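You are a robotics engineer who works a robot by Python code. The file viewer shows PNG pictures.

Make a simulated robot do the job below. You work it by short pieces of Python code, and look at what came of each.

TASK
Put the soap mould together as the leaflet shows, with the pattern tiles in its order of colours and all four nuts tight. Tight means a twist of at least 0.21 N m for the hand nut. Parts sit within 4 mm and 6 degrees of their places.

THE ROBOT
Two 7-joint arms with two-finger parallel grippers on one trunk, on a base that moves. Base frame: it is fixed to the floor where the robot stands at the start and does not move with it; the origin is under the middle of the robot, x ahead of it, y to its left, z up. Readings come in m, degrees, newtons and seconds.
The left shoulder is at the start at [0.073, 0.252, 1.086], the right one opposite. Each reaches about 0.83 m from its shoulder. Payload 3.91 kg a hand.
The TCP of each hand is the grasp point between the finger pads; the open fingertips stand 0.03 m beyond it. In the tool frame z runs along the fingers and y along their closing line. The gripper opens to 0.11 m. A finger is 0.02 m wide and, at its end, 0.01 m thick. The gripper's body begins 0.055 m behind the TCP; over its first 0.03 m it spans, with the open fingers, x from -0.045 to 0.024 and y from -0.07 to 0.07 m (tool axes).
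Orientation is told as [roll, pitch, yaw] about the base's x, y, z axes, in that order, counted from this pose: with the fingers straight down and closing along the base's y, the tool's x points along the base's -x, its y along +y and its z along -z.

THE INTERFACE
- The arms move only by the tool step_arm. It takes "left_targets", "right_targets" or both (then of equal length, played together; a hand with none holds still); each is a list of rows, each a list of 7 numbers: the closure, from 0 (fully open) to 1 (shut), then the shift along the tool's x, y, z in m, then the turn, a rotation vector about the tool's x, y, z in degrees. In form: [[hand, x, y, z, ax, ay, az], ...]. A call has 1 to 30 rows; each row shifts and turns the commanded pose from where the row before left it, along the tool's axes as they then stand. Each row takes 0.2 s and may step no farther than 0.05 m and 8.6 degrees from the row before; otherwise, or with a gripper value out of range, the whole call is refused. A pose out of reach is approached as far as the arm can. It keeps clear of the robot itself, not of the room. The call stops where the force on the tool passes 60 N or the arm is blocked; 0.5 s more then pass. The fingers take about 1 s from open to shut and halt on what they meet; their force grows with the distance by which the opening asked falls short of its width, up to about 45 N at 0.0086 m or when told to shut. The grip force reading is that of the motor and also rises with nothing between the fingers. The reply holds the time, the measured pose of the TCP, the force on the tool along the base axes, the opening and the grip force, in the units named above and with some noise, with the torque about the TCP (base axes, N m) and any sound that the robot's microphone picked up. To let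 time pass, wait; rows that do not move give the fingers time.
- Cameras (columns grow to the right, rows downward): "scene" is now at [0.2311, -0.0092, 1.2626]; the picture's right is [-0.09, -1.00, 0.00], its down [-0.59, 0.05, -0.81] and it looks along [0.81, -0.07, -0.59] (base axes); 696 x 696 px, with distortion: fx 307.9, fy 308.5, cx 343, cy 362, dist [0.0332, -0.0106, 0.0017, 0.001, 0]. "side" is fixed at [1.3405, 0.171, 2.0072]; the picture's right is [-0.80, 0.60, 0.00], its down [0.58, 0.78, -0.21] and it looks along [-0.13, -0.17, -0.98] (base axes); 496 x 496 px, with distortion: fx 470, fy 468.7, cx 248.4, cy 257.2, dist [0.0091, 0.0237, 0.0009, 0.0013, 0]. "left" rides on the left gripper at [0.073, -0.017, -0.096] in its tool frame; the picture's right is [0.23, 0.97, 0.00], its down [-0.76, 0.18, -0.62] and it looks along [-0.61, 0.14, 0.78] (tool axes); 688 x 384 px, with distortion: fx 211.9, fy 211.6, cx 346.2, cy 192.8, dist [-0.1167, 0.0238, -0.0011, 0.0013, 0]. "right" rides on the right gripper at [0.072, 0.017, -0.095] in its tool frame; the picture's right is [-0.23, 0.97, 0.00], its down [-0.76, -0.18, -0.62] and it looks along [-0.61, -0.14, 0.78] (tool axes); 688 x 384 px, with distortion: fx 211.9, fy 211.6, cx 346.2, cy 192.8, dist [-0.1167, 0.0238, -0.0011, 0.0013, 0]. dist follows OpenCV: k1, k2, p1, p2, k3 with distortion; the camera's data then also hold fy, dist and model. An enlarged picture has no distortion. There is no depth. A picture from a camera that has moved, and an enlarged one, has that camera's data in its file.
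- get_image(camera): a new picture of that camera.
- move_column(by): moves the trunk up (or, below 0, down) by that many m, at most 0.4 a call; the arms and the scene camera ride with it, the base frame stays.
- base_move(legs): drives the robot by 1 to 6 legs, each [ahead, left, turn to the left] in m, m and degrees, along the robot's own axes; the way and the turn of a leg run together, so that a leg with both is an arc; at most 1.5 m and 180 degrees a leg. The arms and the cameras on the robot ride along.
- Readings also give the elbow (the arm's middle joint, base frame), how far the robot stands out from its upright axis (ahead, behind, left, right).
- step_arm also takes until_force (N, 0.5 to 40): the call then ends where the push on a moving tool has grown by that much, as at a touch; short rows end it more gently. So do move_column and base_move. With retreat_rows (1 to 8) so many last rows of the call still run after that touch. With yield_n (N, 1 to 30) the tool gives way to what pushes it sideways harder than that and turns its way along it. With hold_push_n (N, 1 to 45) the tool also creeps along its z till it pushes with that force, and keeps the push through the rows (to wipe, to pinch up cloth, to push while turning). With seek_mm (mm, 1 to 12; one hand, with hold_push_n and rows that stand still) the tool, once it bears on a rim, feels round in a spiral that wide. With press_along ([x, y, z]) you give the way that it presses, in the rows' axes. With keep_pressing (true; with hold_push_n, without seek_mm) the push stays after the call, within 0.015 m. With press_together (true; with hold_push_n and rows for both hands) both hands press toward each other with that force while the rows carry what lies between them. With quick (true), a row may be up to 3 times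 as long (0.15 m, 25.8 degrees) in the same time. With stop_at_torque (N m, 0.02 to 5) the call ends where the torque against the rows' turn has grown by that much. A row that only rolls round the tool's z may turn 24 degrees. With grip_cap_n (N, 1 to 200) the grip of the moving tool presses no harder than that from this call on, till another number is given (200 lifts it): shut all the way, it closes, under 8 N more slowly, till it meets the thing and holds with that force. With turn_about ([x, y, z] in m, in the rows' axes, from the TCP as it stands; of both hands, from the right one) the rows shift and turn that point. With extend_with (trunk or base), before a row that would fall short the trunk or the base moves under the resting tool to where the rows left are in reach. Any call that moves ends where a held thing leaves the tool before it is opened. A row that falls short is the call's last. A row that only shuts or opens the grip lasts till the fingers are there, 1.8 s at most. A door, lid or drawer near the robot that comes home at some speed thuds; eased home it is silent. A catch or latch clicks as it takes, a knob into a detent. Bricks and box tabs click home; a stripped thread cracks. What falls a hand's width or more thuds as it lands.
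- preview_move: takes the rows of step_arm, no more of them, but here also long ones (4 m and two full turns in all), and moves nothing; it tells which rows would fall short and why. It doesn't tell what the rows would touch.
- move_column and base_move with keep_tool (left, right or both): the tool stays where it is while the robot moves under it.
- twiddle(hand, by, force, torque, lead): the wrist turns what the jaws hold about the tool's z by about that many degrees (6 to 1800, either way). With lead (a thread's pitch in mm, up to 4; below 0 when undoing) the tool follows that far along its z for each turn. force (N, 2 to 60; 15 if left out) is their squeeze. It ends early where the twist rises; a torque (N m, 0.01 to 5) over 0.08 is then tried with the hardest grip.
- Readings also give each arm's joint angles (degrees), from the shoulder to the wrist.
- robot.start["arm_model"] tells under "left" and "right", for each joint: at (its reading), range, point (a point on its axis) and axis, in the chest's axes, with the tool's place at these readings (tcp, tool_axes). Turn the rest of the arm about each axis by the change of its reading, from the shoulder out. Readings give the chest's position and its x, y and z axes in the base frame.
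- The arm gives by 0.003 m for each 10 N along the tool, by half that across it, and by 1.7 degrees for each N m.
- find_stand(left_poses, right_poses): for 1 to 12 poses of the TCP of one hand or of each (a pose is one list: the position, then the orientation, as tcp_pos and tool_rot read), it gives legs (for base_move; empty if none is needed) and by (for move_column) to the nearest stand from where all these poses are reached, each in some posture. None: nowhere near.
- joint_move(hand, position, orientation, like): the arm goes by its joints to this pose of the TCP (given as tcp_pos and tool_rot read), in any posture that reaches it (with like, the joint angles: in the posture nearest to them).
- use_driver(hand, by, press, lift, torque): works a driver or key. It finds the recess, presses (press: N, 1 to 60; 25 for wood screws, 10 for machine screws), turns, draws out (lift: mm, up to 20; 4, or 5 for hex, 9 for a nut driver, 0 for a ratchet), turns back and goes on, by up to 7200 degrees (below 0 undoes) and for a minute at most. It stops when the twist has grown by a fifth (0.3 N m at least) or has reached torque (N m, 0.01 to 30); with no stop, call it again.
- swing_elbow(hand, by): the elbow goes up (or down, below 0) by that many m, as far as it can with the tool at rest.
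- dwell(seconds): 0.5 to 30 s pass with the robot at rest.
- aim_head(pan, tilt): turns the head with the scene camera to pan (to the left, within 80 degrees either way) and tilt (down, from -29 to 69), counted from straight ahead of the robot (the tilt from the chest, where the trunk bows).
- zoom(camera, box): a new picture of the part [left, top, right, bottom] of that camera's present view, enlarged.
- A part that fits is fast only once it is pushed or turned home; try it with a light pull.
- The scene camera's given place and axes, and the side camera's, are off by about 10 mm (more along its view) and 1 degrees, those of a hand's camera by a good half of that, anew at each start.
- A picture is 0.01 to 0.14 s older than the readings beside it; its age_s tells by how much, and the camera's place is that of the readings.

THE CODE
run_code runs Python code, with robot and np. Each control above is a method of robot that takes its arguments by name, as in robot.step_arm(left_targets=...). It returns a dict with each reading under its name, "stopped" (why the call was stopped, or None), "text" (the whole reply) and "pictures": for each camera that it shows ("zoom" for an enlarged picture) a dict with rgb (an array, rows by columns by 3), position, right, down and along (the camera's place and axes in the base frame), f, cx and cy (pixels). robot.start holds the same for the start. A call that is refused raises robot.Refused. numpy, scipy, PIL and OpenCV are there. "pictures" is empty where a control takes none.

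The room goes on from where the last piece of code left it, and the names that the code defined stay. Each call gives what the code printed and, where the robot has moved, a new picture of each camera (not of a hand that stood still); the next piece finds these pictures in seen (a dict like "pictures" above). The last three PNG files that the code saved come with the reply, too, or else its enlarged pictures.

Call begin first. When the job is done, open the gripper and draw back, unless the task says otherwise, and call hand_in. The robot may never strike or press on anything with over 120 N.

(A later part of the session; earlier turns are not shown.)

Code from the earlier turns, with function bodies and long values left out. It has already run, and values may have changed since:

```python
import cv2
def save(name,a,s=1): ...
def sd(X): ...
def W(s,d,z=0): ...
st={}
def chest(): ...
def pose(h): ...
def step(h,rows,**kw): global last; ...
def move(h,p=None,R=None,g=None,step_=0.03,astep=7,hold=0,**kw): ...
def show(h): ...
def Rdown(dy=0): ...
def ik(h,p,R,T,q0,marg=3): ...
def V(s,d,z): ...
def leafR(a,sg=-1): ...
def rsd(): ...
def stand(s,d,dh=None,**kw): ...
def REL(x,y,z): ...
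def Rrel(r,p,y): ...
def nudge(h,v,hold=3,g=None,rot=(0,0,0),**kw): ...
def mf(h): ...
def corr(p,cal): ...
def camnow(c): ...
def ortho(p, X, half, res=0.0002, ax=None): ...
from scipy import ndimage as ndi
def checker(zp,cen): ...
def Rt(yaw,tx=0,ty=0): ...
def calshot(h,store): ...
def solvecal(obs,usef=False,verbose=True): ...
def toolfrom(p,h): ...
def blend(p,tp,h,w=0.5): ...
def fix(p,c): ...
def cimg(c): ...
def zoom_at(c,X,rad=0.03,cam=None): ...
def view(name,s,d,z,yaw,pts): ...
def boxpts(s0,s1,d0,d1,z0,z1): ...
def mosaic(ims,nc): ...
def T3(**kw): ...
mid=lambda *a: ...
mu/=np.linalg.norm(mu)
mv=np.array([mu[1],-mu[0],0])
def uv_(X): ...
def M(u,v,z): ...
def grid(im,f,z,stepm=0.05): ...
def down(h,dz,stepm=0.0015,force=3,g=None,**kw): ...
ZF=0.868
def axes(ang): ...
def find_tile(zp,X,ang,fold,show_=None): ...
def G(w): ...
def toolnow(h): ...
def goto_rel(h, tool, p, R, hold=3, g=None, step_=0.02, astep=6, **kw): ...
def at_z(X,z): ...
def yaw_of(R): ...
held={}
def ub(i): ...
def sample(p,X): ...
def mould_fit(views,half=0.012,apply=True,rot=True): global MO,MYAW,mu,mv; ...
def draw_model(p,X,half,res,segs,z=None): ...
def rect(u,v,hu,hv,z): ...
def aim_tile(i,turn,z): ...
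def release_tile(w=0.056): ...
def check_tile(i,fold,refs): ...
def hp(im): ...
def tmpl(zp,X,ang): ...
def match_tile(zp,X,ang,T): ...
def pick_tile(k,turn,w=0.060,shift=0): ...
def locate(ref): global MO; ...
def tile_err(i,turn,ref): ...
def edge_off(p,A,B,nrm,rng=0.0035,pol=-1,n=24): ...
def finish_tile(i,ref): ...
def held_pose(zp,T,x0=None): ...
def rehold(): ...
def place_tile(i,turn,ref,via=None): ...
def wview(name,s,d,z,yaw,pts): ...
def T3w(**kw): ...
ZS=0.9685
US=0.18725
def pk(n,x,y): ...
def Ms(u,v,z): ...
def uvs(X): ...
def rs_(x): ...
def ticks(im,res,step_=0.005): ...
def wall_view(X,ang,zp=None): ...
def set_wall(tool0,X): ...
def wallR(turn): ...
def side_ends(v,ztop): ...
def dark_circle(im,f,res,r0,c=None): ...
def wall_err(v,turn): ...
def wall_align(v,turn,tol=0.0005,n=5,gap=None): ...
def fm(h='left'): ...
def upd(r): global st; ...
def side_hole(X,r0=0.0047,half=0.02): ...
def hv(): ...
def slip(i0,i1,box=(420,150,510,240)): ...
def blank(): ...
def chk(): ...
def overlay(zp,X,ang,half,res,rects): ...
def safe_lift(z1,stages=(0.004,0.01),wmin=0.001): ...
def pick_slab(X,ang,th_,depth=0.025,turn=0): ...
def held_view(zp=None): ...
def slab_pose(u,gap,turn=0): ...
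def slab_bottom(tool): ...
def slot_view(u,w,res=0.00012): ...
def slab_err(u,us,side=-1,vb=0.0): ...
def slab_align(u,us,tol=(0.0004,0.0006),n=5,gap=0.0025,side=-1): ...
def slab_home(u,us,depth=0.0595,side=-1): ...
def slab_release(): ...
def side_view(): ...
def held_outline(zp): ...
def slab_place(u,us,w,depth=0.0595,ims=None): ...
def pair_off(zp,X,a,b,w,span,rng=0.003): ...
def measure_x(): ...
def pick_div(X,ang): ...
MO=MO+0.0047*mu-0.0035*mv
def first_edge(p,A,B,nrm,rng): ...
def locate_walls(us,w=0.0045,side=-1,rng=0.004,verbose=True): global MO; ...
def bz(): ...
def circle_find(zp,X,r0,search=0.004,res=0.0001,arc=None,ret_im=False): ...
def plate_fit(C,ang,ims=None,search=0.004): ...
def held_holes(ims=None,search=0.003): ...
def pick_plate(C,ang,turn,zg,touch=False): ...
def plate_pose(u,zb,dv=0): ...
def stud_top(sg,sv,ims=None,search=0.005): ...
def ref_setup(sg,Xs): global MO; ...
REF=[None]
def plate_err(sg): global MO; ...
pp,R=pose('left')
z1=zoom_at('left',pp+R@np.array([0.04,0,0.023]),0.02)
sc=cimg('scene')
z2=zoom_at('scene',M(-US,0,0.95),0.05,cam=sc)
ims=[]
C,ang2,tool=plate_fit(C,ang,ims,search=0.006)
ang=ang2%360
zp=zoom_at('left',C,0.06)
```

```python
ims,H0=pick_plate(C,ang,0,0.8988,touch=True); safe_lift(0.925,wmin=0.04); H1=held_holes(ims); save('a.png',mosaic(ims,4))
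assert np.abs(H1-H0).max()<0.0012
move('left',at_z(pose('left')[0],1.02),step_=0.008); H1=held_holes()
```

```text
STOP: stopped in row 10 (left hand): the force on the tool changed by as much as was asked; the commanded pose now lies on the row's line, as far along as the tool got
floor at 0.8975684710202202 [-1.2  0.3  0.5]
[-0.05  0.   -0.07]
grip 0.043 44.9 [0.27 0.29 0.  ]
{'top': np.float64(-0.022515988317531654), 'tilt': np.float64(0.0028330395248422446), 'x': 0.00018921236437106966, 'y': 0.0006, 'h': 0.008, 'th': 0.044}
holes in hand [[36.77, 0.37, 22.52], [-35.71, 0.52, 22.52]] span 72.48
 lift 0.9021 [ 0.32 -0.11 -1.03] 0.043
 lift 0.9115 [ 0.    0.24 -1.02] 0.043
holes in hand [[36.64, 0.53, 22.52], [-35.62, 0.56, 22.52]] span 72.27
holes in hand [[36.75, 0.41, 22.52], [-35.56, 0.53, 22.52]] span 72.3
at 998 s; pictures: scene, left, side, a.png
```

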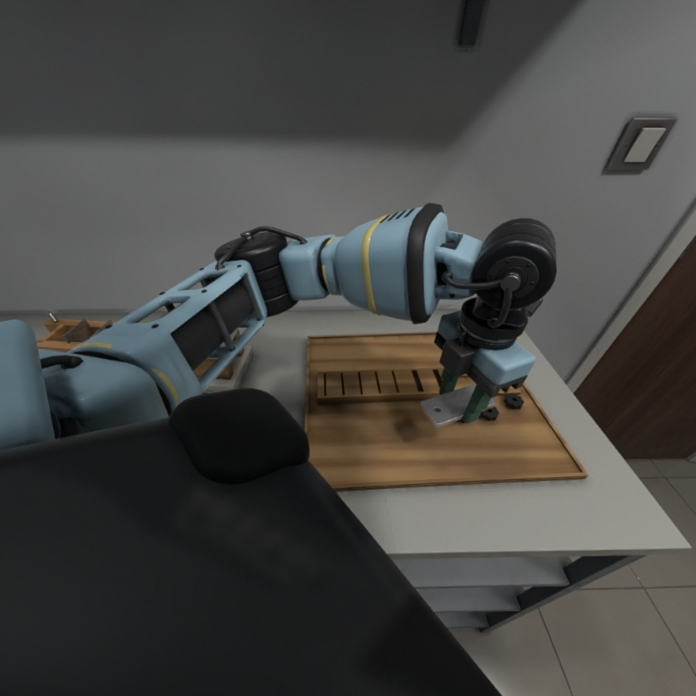

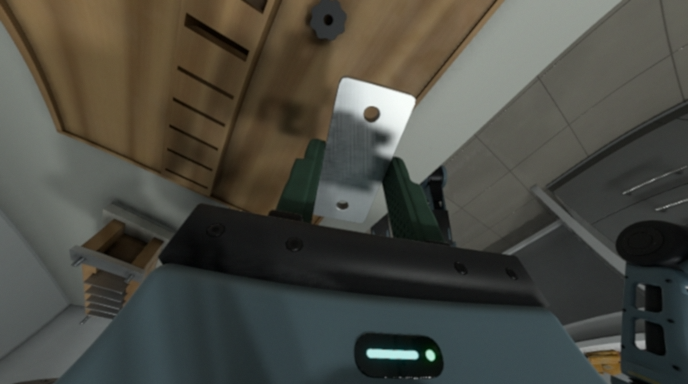

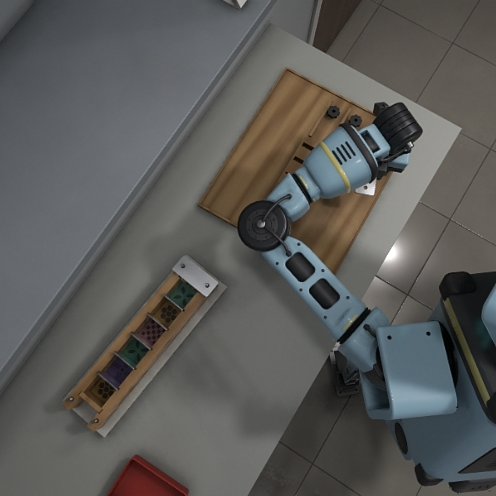

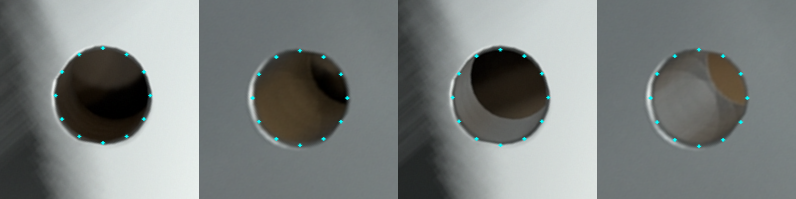

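```python
held['x']=0.00055; held['y']=0.0005
move('left',W(0.55,0.22,1.035),Rdown(20),step_=0.02,astep=5); stand(0.755,-0.315)
p,R=plate_pose(US,ZS+0.012,0.035); move('left',at_z(p,1.035),R,step_=0.02); move('left',p,R,step_=0.008,hold=3); show('left')
ims=[]; Xs,zp=stud_top(1,-1,ims); H1=held_holes()
ref_setup(1,Xs)
goto_rel('left',zp['tool'],*plate_pose(US,ZS+0.003))
for it in range(4):
    B,ea=plate_err(1)
    if np.abs(B[:2]).max()<0.0006: break
    nudge('left',-0.85*(B[0]*mu+B[1]*mv))
pp,R=pose('left'); z1=zoom_at('left',pp+R@np.array([0.04,0,0.023]),0.02); save('a.png',mosaic(ims+[z1['rgb'][50:,150:550]],2),0.8)
down('left',B[2]+0.010,0.0007,2.5); print(fm()); B,ea=plate_err(1)
```

```text
stand [  0.7575  -0.3138 -50.4405] None t 2.1
left sdz [1.0883 0.3974 1.0105] rot [0.2, -0.3, -75.1] F [-1.1, -0.7, -1.1] M [0.02, -0.02, -0.03] open 0.043 gf 45.0 elb [1.1506 0.093  1.1963] q [100.2, 113.9, -78.5, 80.3, -84.7, 89.6, -167.2]
stud 1 -1 [-1.13  2.42  0.  ] 3.38 0.24
holes in hand [[36.78, 0.24, 22.51], [-35.6, 0.45, 22.52]] span 72.38
   w -1.25 [np.float64(-1.1), np.float64(-1.05)] 2.56 wall vs stud [-1.25  -1.075]
   w -0.3 [np.float64(0.0), np.float64(-0.05)] 3.02 err [-0.08 -1.1   3.53] yaw 0.18
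   w 0.9 [np.float64(0.5), np.float64(0.45)] 2.73 err [-0.28 -0.11  2.98] yaw 0.12
STOP: stopped in row 6 (left hand): the force on the tool changed by as much as was asked; the commanded pose now lies on the row's line, as far along as the tool got
(array([-0.6, -0.4, -0.3]), array([-0.02, -0.01,  0.02]))
   w -0.75 [np.float64(0.85), np.float64(0.8)] 3.02 err [0.54 0.29 1.99] yaw 0.2
at 1014 s; pictures: scene, right, left, side, a.png
```

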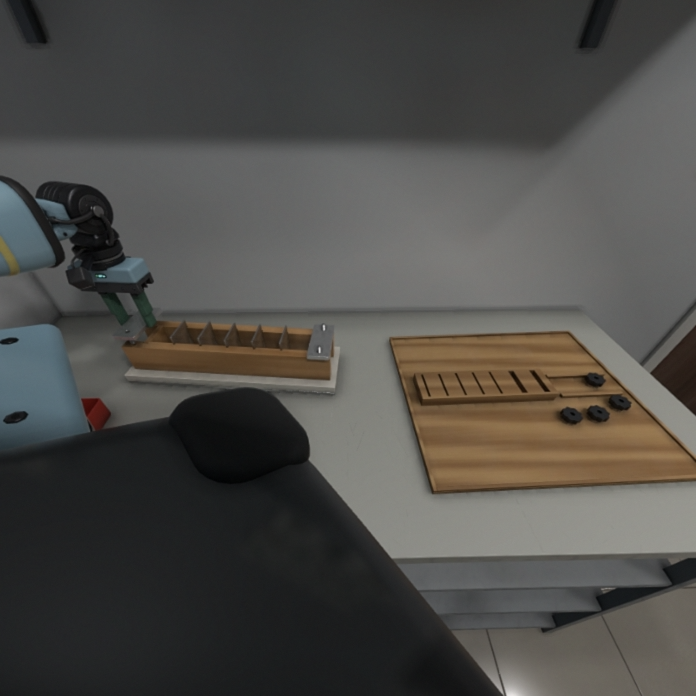

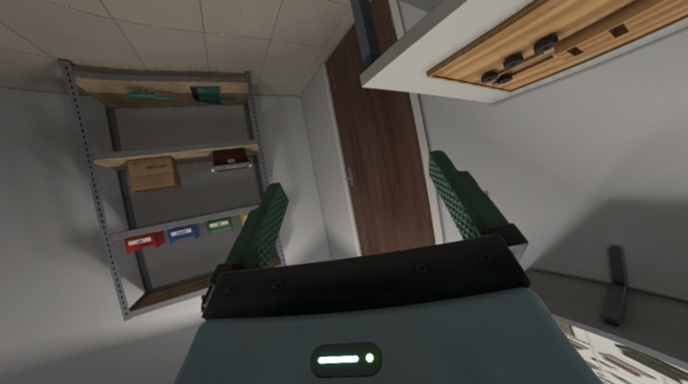

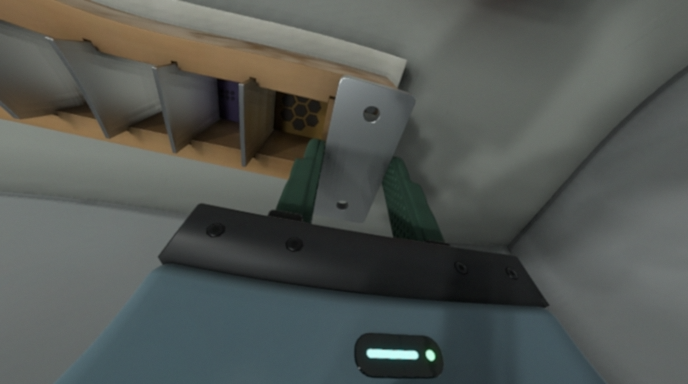

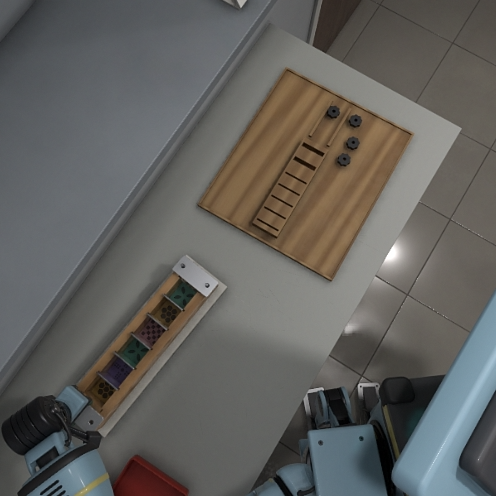

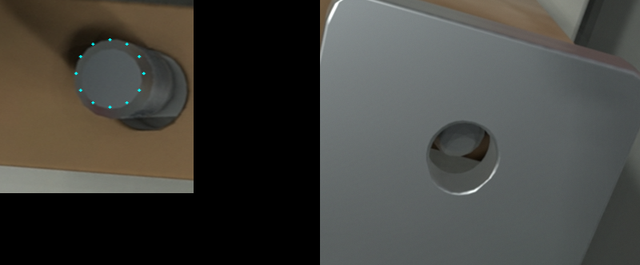

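```python
REF[0]=REF[0]+0.0004*mv; MO=MO-0.0004*mv
for att in range(3):
    nudge('left',[0,0,0.001])
    for it in range(4):
        B,ea=plate_err(1)
        if np.abs(B[:2]).max()<0.00045: break
        nudge('left',-0.8*(B[0]*mu+B[1]*mv))
    down('left',B[2]+0.008,0.0006,2.5); nudge('left',[0,0,-0.001]); print(fm()); B,ea=plate_err(1)
    if B[2]<-0.003: break
pp,R=pose('left'); z1=zoom_at('left',pp+R@np.array([0.04,0,0.023]),0.02); save('a.png',z1['rgb'][50:,150:550],0.8)
```

```text
w -0.55 [np.float64(-1.0), np.float64(-1.1)] 2.88 err [0.58 0.82 2.77] yaw 0.13
   w 1.55 [np.float64(0.4), np.float64(0.4)] 2.98 err [-0.71  0.14  2.39] yaw 0.18
   w -1.7 [np.float64(-0.2), np.float64(-0.25)] 2.97 err [ 0.62 -0.17  2.95] yaw 0.18
   w -0.0 [np.float64(0.05), np.float64(0.0)] 2.99 err [ 0.69 -0.18  2.95] yaw 0.18
STOP: stopped in row 6 (left hand): the force on the tool changed by as much as was asked; the commanded pose now lies on the row's line, as far along as the tool got
(array([ 0.1, -0.6, -1.2]), array([ 0.02, -0.04, -0.01]))
   w 0.85 [np.float64(0.2), np.float64(0.15)] 2.9 err [-0.79  0.37 -0.29] yaw 0.16
   w 0.7 [np.float64(-0.25), np.float64(-0.3)] 2.98 err [-0.74  0.36  0.49] yaw 0.15
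   w -0.5 [np.float64(0.2), np.float64(0.1)] 2.99 err [-0.06 -0.15  1.05] yaw 0.18
(array([-0.3, -0.1, -0.7]), array([ 0.  , -0.01, -0.02]))
   w 0.15 [np.float64(0.2), np.float64(0.15)] 2.95 err [ -0.48  -0.24 -10.45] yaw 0.11
at 1027 s; pictures: scene, left, side, a.png
```

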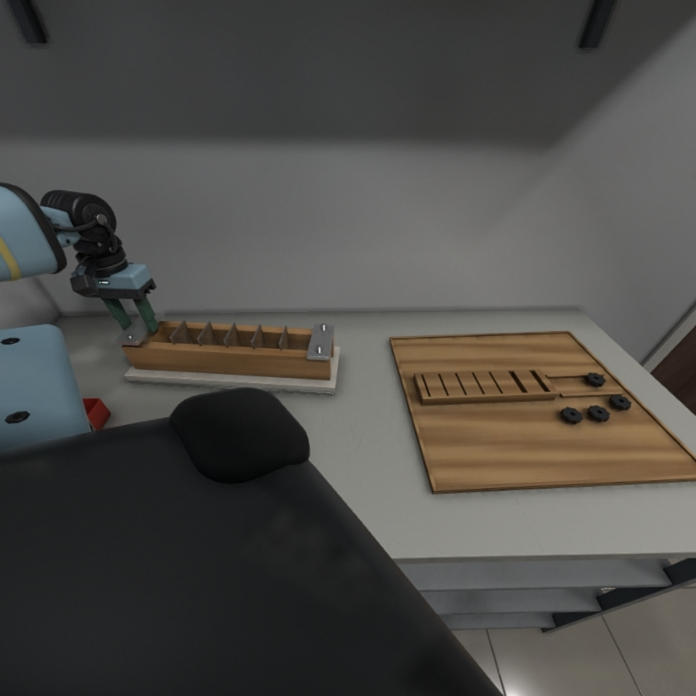

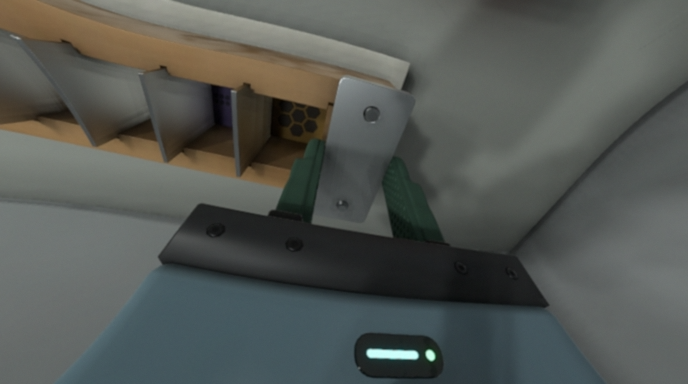

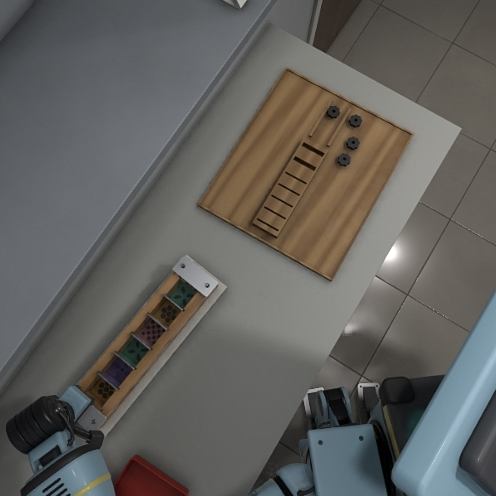

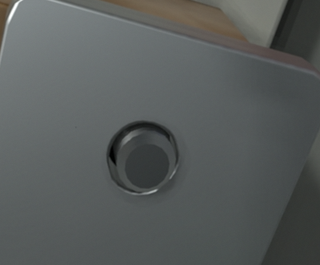

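```python
for i in range(16):
    F,Mo=fm(); side=(F[0]*mu*(abs(F[0])>0.9)+F[1]*mv*(abs(F[1])>0.9))*0.00025
    nudge('left',side+[0,0,-0.001]); F,Mo=fm(); print(F,Mo,end=''); B,ea=plate_err(1)
    if F[2]>3: break
sc=cimg('scene'); z2=zoom_at('scene',M(US,0,0.95),0.05,cam=sc); save('a.png',z2['rgb'][150:550],0.8)
```

```text
[-0.2 -0.  -1. ] [ 0.02 -0.01 -0.06]   w -1.25 [np.float64(-0.45), np.float64(-0.5)] 3.04 err [  0.6   -0.34 -11.79] yaw 0.13
[-0.6 -0.3 -0.5] [ 0.   -0.04 -0.03]   w -0.0 [np.float64(-0.05), np.float64(-0.05)] 2.94 err [  0.56  -0.29 -12.08] yaw 0.14
[ 0.1  0.2 -0.8] [-0.01  0.01 -0.02]   w 0.8 [np.float64(0.15), np.float64(0.1)] 3.03 err [  0.42  -0.02 -12.81] yaw 0.05
[-0.4  0.1 -1. ] [ 0.01  0.04 -0.01]   w 0.2 [np.float64(-0.05), np.float64(-0.05)] 2.96 err [  0.86  -0.38 -13.4 ] yaw 0.16
[-0.  -0.2 -0.2] [-0.05  0.04 -0.01]   w 0.3 [np.float64(-0.05), np.float64(-0.1)] 2.94 err [  0.48  -0.05 -15.18] yaw 0.12
[-0.2  0.2  1.9] [-0.12  0.01  0.  ]   w -0.25 [np.float64(-0.25), np.float64(-0.3)] 3.05 err [  0.31   0.18 -15.83] yaw 0.13
[ 0.4 -0.3  4. ] [-0.19 -0.03  0.  ]   w -0.2 [np.float64(0.0), np.float64(0.05)] 3.05 err [  0.34   0.01 -15.93] yaw 0.28
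at 1033 s; pictures: scene, left, side, a.png
```

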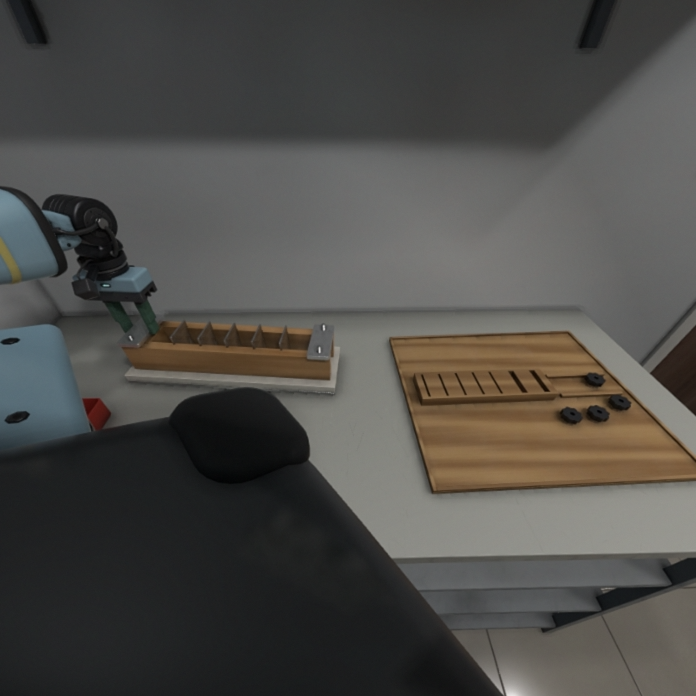

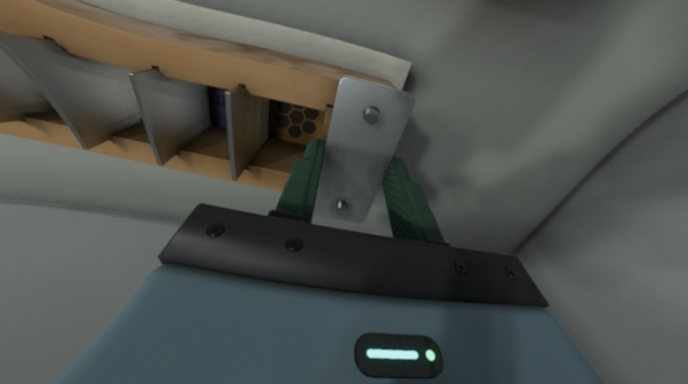

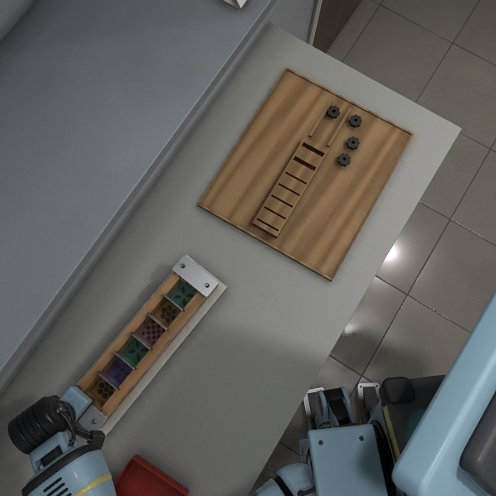

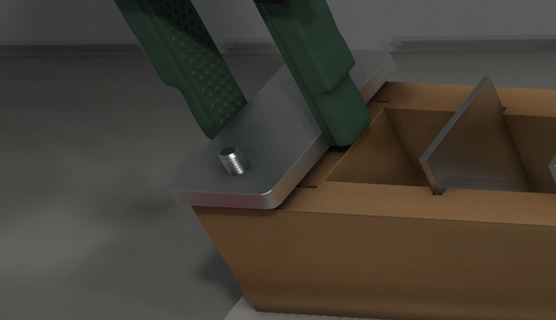

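```python
nudge('left',[0,0,0.0006])
for du_ in [-0.0004,-0.0004,-0.0004]:
    nudge('left',du_*mu,rot=(0,0,-0.08)); F,Mo=fm(); print(F,Mo,end=''); B,ea=plate_err(1)
    if F[2]<0.3: break
for i in range(8):
    F,Mo=fm(); side=(F[0]*mu*(abs(F[0])>0.9)+F[1]*mv*(abs(F[1])>0.9))*0.00025
    nudge('left',side+[0,0,-0.001]); F,Mo=fm(); print(F,Mo,end=''); B,ea=plate_err(1)
    if F[2]>3: break
blank()
```

```text
[ 0.3 -0.1 -0.9] [-0.01 -0.01  0.01]   w 0.55 [np.float64(0.9), np.float64(0.9)] 2.9 err [ -0.27  -0.36 -16.77] yaw 0.19
[-0.2  0.5 -0.7] [ 0.   -0.01  0.05]   w -0.0 [np.float64(0.05), np.float64(0.05)] 3.05 err [ -0.17  -0.24 -17.11] yaw 0.2
[ 0.2 -0.2 -0.8] [-0.02  0.   -0.01]   w -0.05 [np.float64(-0.3), np.float64(-0.35)] 2.91 err [ -0.42   0.18 -18.99] yaw 0.08
[ 0.2 -0.1  1.2] [-0.09  0.09  0.01]   w -0.9 [np.float64(0.2), np.float64(0.15)] 3.11 err [ -0.2    0.12 -19.24] yaw 0.2
[-0.1  0.   2.5] [-0.15  0.05  0.  ]   w -0.05 [np.float64(0.0), np.float64(0.0)] 3.02 err [ -0.16   0.08 -19.24] yaw 0.21
[0.  0.3 5. ] [-0.15  0.09  0.02]   w 0.9 [np.float64(-0.65), np.float64(-0.6)] 2.98 err [ -0.36   0.24 -19.68] yaw 0.18
at 1040 s; pictures: scene, left, side, z.png
```

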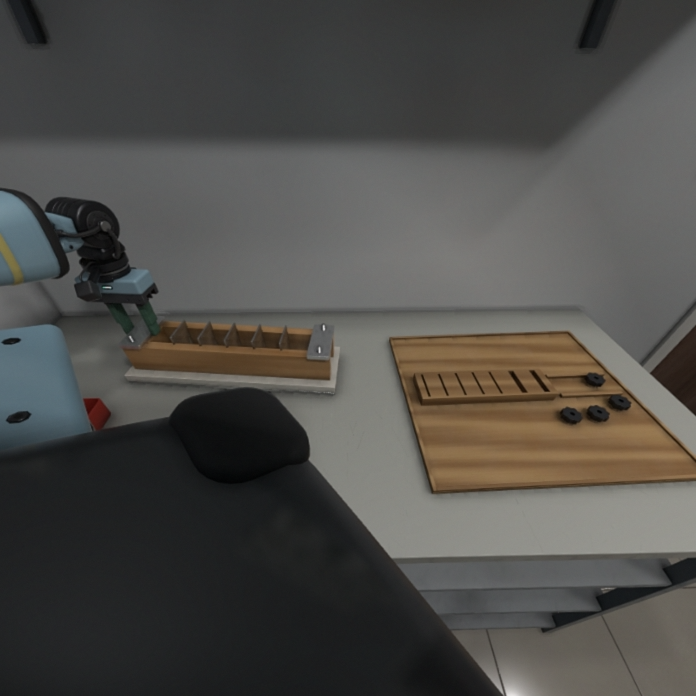

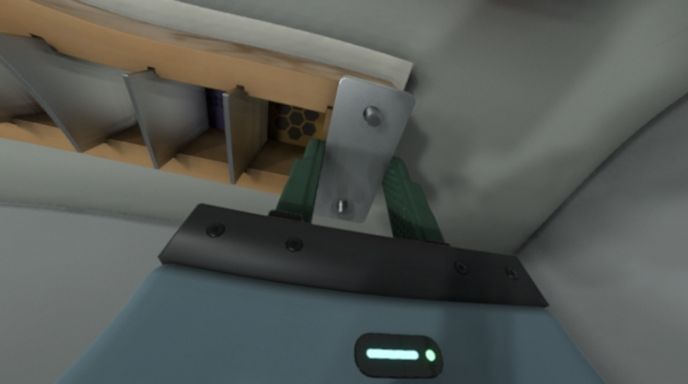

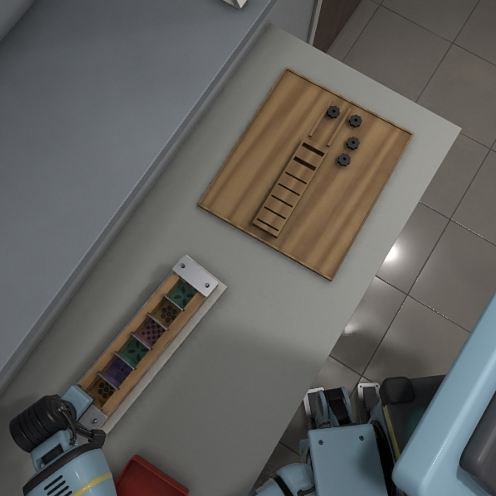

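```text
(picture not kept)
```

```python
nudge('left',[0,0,0.0015]); step('left',[[G(0.05),0,0,0,0,0,0]]*3); move('left',pose('left')[0]+[0,0,0.02],step_=0.007); move('left',at_z(pose('left')[0],1.04))
move('left',W(0.8,0.22,1.05),Rdown(60),step_=0.04,g=G(0.07))
sc=cimg('scene'); z2=zoom_at('scene',M(US,0,0.95),0.05,cam=sc); save('b.png',z2['rgb'][150:550],0.7)
move('left',W(0.6,0.2,1.05),Rdown(90),step_=0.04); stand(0.5,-0.315)
NUT=[W(0.247,0.203,0.882),W(0.1945,0.208,0.882),W(0.136,0.236,0.882),W(0.146,0.297,0.882)]
X=NUT[0]; move('left',at_z(X,1.0),Rdown(90),step_=0.04); move('left',at_z(X,0.94),Rdown(90),hold=3)
zp=zoom_at('left',X,0.028); Xh,r,s,im=circle_find(zp,X,0.004,0.005); print(sd(Xh),r,s)
im2=ortho(zp,Xh,0.022,0.0001)[0]; save('a.png',mosaic([ticks(np.clip(im2*1.8,0,255).astype(np.uint8),0.0001),im],2))
```

```text
stand [  0.4975  -0.319  -50.7405] None t 2.5
[0.2475 0.2024 0.882 ] 0.004 0.25039319674327415
at 1052 s; pictures: scene, right, left, side, b.png, a.png
```

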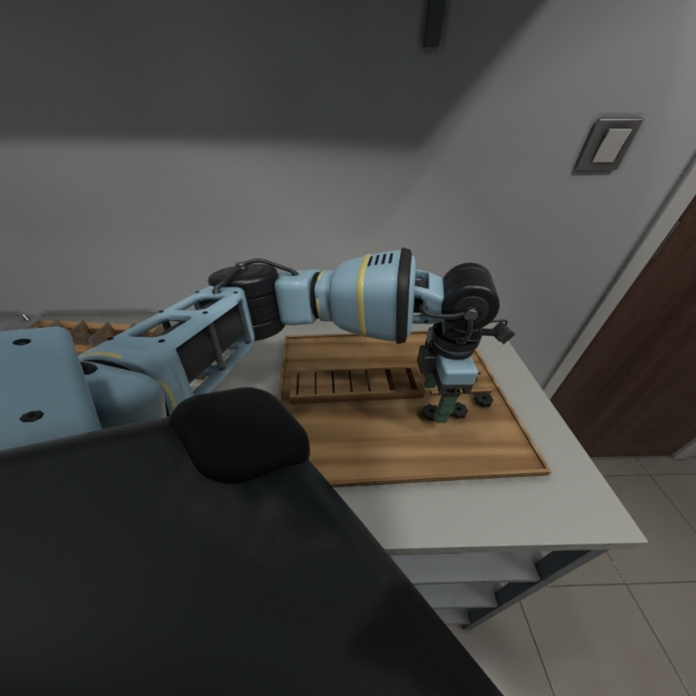

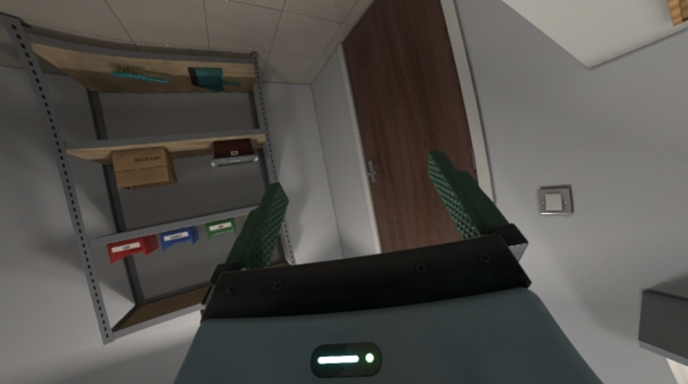

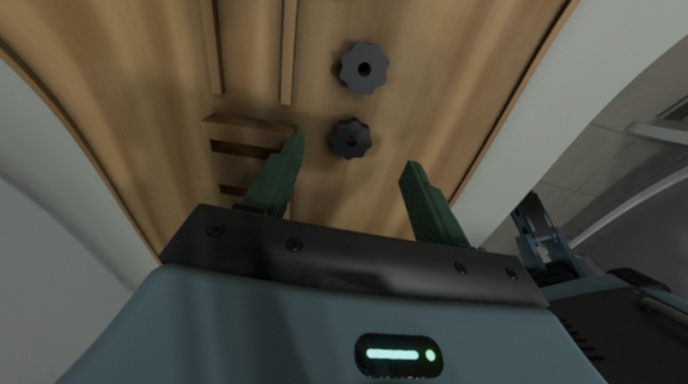

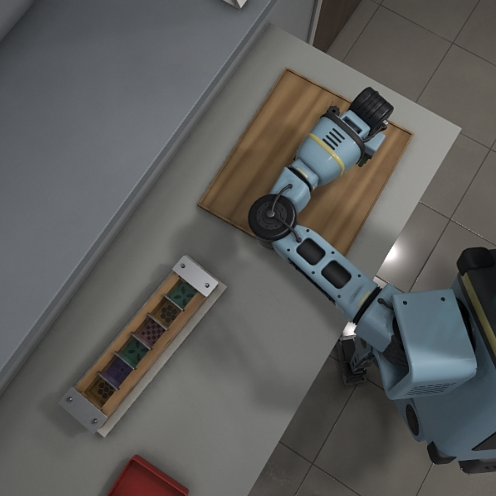

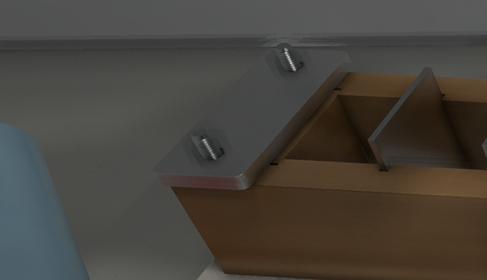

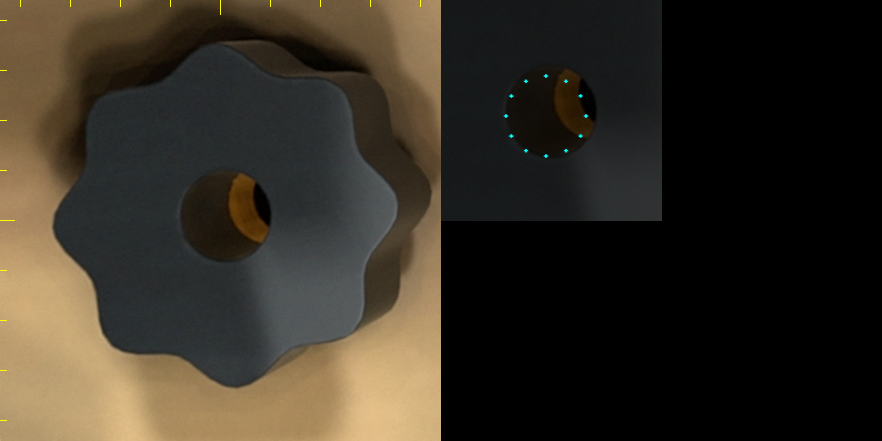

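```python
def nut_fit(zp,X,search=0.004,phi0=None,skip=None):
    res=0.0001; im,f=ortho(zp,X,0.019+search,res); L=np.log(cv2.GaussianBlur(im.astype(np.float32),(0,0),1.5)+5); n=im.shape[0]; c=(n-1)/2
    ch=[L.mean(2),2*(L[...,2]-L[...,0])]; GX=[cv2.Sobel(g,cv2.CV_32F,1,0)/8 for g in ch]; GY=[cv2.Sobel(g,cv2.CV_32F,0,1)/8 for g in ch]
    t=np.linspace(0,2*np.pi,96,endpoint=False); th2=np.linspace(0,2*np.pi,48,endpoint=False)
    def curve(phi,k=1):
        r=(158.5+13.5*np.cos(8*t))*k; x,y=r*np.cos(t+phi),-r*np.sin(t+phi); dx,dy=np.roll(x,-1)-np.roll(x,1),np.roll(y,-1)-np.roll(y,1); N=np.hypot(dx,dy)
        return np.r_[x,45.5*k*np.cos(th2)],np.r_[y,45.5*k*np.sin(th2)],np.r_[dy/N,np.cos(th2)],np.r_[-dx/N,np.sin(th2)]
    def score(cx,cy,phi,k=1):
        x,y,nx,ny=curve(phi,k); co=[cy[...,None]+y,cx[...,None]+x]; v=0
        for gx,gy in zip(GX,GY): v=v+np.abs(ndi.map_coordinates(gx,co,order=1)*nx+ndi.map_coordinates(gy,co,order=1)*ny)
        return np.sqrt(np.minimum(v,0.12)).mean(-1)
    best=(-1,); s=np.arange(-search/res,search/res+.1,2.5); CX,CY=np.meshgrid(c+s,c+s)
    for phi in np.radians(np.arange(0,45,3) if phi0 is None else phi0+np.arange(-6,6.1,2)):
        S_=score(CX,CY,phi); k=np.unravel_index(np.argmax(S_),S_.shape)
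        if S_[k]>best[0]: best=(S_[k],CX[k],CY[k],phi,1)
    s=np.arange(-3,3.1,0.75); CX,CY=np.meshgrid(best[1]+s,best[2]+s)
    for phi in best[3]+np.radians(np.arange(-2,2.1,0.5)):
        for kk in (0.99,1,1.01):
            S_=score(CX,CY,phi,kk); k=np.unravel_index(np.argmax(S_),S_.shape)
            if S_[k]>best[0]: best=(S_[k],CX[k],CY[k],phi,kk)
    o=np.ascontiguousarray(np.clip(im*1.8,0,255).astype(np.uint8)); x,y,_,_=curve(best[3],best[4])
    for a_,b_ in zip(x[::3],y[::3]): cv2.circle(o,(int(best[1]+a_),int(best[2]+b_)),2,(0,255,255),-1)
    return f(best[1],best[2]),np.degrees(best[3]),best[4],float(best[0]),cv2.resize(o,None,fx=0.6,fy=0.6,interpolation=cv2.INTER_AREA)
ZN=0.882
def held_nut(ims=None):
    pp,R=pose('left'); Xl=np.array([held['x'],held['y'],-held['top']]); zp=zoom_at('left',pp+R@Xl,0.026); pp,R=zp['tool']
    X,phi,k,s,im=nut_fit(zp,pp+R@Xl,0.0025,phi0=yaw_of(R)+22.5); q=R.T@(X-pp); print('nut in hand',(q*1000).round(2),'k',k,round(s,3))
    if ims is not None: ims.append(im)
    return q
def pick_nut(X,want):
    h='left'; ims=[]
    zp=zoom_at(h,X,0.028); X,phi,k,s,im=nut_fit(zp,X,0.005); ims.append(im); yw=want+((phi+22.5-want)+22.5)%45-22.5; R=Rdown(yw); print('nut',sd(X),phi,k,round(s,3),'yaw',yw)
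    goto_rel(h,zp['tool'],at_z(X,0.918)-R[:,1]*0.0005,R,g=G(0.044))
    for it in range(3):
        zp=zoom_at(h,X,0.028); X,phi,k,s,im=nut_fit(zp,X,0.003,phi0=phi); pp,RR=zp['tool']; e=at_z(X,pp[2])-RR[:,1]*0.0005-pp; print('  off',(e*1000).round(2),round(s,3))
        if np.linalg.norm(e)<0.0005: break
        nudge(h,e*0.9)
    down(h,pp[2]-0.9005,0.003,3); assert not st['stopped']
    for it in range(3):
        nudge(h,[0,0,0]); zp=zoom_at(h,X,0.028); X,phi,k,s,im=nut_fit(zp,X,0.003,phi0=phi); pp,RR=zp['tool']; ex=(X-pp)@RR[:,0]-0.0002; print('  x off',round(ex*1000,2),round(pp[2],4),round(s,3))
        if abs(ex)<0.0004 or it==2: break
        nudge(h,RR[:,0]*ex*0.9)
    step(h,[[1,0,0,0,0,0,0]]*3,grip_cap_n=30); step(h,[[1,0,0,0,0,0,0]]*3); print('grip',st['left_opening'],st['left_grasp_force'],mf(h))
    pp,RR=toolnow(h); up=RR.T@np.array([0,0,1.])
    held.clear(); held.update(top=ZN-pp[2],tilt=np.degrees(np.arctan2(up[0],-up[2])),x=float((X-pp)@RR[:,0]),y=0.0005,h=ZN-ZF); print(held)
    q0=held_nut(ims); safe_lift(0.925,wmin=0.028); q1=held_nut(ims); held['x'],held['y']=q1[:2]
    save('a.png',mosaic(ims,3)); return np.abs(q1-q0).max()<0.001
print(pick_nut(NUT[0],90))
```

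```text
nut [0.247  0.2029 0.882 ] 3.5 1.01 0.344 yaw 71.0
  off [-0.41  0.79 -0.  ] 0.346
  off [ 0.53 -0.02 -0.  ] 0.339
  off [ 0.5   0.03 -0.  ] 0.34
  x off 1.27 0.8998 0.339
  x off -0.05 0.9004 0.327
grip 0.0317 26.4 [-0.21 -0.42  0.02]
{'top': np.float64(-0.01676632802500544), 'tilt': np.float64(0.11488564776869258), 'x': -0.00016092581918730284, 'y': 0.0005, 'h': 0.014000000000000012}
nut in hand [ 0.51  0.9  16.77] k 1.01 0.325
 lift 0.9039 [ 0.27 -0.22  0.  ] 0.0317
 lift 0.9133 [ 0.23  0.04 -0.13] 0.0317
nut in hand [ 0.6   0.95 16.77] k 1.01 0.313
True
at 1065 s; pictures: scene, left, side, a.png
```

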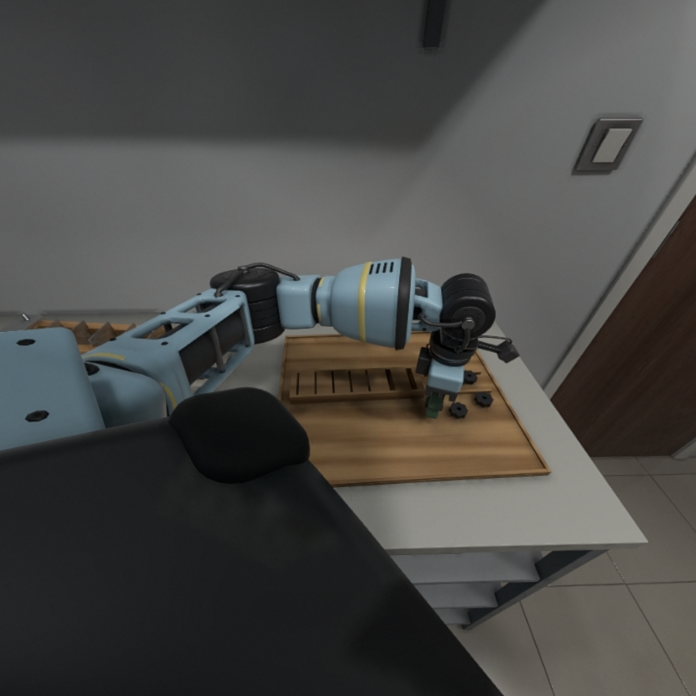

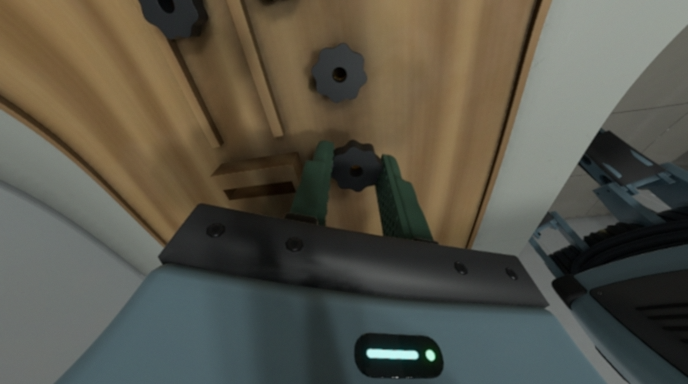

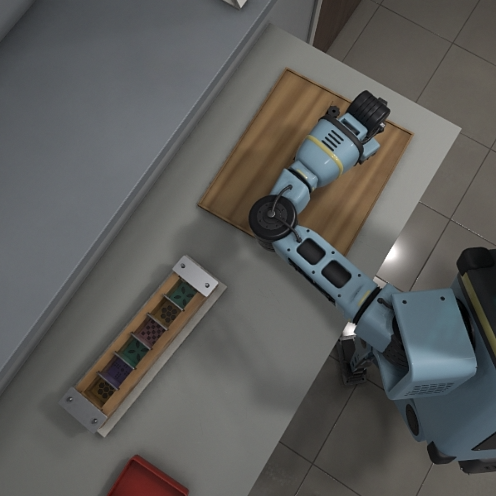

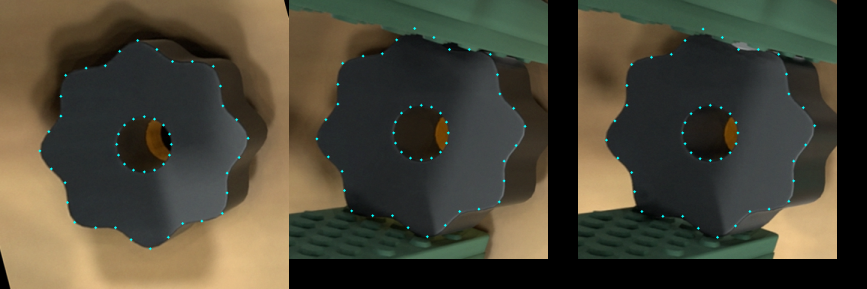

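```python
import inspect
r=robot.dwell(seconds=0.5); upd(r); show('left'); print(rsd(), chest())
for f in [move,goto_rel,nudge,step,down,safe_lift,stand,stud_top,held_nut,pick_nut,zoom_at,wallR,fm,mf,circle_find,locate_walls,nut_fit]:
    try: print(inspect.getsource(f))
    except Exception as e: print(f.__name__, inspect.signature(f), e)
print(r['text'])
```

```text
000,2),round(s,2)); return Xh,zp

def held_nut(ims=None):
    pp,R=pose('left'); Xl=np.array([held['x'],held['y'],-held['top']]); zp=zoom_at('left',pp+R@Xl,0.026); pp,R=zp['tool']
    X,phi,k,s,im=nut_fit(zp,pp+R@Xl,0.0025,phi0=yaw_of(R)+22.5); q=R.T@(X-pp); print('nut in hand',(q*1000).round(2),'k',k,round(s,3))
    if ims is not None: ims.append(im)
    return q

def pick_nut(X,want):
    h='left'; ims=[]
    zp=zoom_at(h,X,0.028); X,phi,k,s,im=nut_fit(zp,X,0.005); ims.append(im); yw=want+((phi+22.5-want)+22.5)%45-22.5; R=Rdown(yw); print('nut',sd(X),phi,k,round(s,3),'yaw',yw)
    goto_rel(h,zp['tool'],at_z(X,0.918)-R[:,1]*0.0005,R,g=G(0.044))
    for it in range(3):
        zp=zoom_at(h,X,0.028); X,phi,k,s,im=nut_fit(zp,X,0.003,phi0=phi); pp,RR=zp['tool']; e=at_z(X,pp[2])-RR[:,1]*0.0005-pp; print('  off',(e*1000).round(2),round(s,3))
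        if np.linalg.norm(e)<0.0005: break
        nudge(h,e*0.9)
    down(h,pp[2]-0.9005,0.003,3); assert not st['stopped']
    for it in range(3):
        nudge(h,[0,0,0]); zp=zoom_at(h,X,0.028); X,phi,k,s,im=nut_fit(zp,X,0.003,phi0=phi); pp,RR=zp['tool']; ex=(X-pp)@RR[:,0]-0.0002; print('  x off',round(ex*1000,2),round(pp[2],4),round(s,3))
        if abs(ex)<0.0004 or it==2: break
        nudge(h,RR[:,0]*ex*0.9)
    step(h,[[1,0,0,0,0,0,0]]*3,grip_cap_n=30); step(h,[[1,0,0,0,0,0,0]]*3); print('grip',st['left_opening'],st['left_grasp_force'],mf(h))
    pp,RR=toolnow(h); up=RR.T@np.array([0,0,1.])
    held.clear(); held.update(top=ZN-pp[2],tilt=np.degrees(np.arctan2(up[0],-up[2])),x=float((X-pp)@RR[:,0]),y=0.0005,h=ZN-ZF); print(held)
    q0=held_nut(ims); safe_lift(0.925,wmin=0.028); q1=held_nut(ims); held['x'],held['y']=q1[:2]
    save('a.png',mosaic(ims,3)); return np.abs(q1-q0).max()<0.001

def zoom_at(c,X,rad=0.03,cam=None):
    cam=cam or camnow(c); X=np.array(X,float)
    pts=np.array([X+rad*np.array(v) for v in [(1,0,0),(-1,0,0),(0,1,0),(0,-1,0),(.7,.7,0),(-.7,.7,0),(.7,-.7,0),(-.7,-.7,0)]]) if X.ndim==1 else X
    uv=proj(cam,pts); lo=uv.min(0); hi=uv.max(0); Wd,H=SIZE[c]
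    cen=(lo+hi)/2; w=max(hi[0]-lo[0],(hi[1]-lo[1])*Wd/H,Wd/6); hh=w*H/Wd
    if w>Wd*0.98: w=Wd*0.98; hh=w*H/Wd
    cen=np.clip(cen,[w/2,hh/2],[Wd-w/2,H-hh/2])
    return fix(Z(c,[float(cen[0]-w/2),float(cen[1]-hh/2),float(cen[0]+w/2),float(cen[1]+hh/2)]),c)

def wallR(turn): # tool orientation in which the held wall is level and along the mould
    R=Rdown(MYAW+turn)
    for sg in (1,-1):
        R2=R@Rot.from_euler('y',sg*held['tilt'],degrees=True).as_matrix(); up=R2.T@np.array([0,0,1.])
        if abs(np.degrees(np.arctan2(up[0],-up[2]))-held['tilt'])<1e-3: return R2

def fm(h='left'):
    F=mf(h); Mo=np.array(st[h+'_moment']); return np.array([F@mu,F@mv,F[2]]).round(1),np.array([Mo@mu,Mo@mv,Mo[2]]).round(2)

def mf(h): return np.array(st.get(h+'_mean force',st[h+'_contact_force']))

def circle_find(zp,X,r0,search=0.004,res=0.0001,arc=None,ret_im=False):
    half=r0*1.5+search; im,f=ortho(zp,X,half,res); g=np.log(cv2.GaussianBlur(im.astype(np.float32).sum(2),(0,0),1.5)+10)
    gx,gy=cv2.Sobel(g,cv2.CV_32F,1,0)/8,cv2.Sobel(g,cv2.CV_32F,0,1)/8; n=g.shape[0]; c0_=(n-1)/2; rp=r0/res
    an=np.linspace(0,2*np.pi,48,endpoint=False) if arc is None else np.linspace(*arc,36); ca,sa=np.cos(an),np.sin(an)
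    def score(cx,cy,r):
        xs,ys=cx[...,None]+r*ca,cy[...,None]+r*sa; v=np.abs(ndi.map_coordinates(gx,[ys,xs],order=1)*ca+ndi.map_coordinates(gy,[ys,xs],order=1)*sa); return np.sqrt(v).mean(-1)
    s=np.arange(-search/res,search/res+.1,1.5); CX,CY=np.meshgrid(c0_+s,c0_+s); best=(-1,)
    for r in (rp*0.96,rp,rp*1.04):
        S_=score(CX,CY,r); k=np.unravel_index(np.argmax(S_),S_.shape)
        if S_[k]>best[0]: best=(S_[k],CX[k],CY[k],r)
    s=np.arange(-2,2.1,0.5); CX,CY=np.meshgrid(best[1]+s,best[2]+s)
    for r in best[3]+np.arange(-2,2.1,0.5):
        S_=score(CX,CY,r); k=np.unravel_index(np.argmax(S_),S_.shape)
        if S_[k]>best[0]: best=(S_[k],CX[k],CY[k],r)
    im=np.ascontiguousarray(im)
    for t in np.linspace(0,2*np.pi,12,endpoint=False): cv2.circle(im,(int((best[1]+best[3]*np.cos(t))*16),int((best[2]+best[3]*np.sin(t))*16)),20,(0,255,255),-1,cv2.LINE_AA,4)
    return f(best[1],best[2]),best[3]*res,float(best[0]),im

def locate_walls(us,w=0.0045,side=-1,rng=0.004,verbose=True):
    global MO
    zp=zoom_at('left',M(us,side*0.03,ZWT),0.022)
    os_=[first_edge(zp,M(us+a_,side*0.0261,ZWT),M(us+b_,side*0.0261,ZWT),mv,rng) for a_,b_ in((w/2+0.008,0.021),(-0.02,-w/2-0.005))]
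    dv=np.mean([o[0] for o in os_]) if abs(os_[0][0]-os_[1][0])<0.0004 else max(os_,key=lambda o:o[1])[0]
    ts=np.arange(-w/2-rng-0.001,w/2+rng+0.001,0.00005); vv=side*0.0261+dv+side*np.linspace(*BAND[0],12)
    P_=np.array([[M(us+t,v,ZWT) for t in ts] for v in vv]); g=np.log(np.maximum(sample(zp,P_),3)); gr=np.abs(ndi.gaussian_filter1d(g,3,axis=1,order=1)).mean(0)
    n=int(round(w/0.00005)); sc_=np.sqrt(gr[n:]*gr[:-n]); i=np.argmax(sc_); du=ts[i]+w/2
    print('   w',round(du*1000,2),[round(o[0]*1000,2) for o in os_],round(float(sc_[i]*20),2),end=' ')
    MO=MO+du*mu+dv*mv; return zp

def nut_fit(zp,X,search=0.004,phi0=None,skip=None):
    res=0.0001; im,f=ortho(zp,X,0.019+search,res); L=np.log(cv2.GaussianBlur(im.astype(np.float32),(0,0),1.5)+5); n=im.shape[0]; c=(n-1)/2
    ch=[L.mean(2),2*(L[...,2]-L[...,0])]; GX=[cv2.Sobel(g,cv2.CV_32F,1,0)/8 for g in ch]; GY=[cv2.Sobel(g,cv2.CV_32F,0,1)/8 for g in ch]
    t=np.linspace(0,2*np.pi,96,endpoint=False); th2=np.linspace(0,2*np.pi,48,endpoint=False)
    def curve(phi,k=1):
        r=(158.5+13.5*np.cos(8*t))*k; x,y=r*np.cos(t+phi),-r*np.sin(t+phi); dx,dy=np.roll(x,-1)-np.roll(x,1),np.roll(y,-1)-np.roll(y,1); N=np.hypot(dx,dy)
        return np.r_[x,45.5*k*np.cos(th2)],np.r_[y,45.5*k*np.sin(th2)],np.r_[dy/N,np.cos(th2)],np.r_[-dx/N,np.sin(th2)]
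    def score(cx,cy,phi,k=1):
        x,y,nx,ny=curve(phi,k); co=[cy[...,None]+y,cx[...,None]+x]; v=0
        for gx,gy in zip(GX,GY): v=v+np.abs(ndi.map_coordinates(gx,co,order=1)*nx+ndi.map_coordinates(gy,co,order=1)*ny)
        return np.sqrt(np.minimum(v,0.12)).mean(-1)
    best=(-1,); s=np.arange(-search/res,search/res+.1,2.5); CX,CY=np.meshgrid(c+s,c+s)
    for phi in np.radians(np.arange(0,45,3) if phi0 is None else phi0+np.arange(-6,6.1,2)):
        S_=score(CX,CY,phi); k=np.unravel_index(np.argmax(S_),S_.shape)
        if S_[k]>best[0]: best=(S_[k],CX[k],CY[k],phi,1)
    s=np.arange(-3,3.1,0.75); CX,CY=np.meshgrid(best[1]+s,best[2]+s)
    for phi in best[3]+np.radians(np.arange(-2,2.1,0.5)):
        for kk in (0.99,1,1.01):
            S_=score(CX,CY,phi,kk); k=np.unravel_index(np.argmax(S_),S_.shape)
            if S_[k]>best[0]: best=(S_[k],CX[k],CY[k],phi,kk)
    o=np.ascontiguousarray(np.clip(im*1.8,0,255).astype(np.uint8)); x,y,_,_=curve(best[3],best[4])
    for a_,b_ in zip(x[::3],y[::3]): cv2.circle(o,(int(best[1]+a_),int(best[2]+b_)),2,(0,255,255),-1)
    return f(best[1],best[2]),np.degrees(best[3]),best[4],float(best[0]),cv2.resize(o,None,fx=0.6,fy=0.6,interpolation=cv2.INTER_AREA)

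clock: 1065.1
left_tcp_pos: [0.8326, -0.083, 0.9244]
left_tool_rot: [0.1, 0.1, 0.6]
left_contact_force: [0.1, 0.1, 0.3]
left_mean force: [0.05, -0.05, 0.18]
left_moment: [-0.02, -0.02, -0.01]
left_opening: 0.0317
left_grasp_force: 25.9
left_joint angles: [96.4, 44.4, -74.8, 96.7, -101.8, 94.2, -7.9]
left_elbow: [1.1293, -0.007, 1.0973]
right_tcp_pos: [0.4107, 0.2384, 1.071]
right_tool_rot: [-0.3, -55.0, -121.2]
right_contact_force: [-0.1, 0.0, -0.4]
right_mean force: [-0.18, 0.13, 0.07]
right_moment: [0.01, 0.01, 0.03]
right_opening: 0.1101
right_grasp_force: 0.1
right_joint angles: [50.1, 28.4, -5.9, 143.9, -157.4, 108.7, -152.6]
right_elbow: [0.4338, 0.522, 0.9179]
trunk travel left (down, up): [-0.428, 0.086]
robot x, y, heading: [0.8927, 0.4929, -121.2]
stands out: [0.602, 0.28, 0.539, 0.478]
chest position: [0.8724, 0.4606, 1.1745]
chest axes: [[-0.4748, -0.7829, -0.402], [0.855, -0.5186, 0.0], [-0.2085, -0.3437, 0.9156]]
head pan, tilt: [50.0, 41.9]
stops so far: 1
at 1065 s; pictures: scene, side
```

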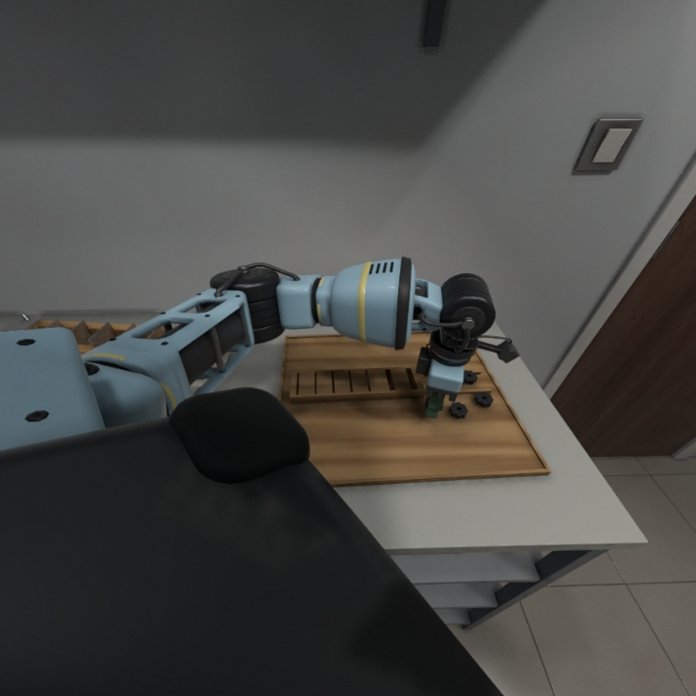

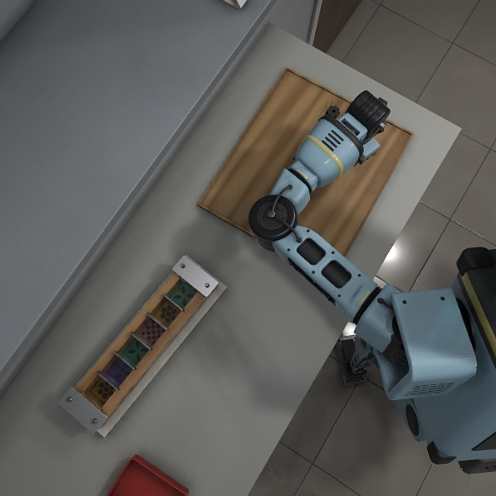

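```python
blank()
```

```text
at 1065 s; pictures: z.png
```

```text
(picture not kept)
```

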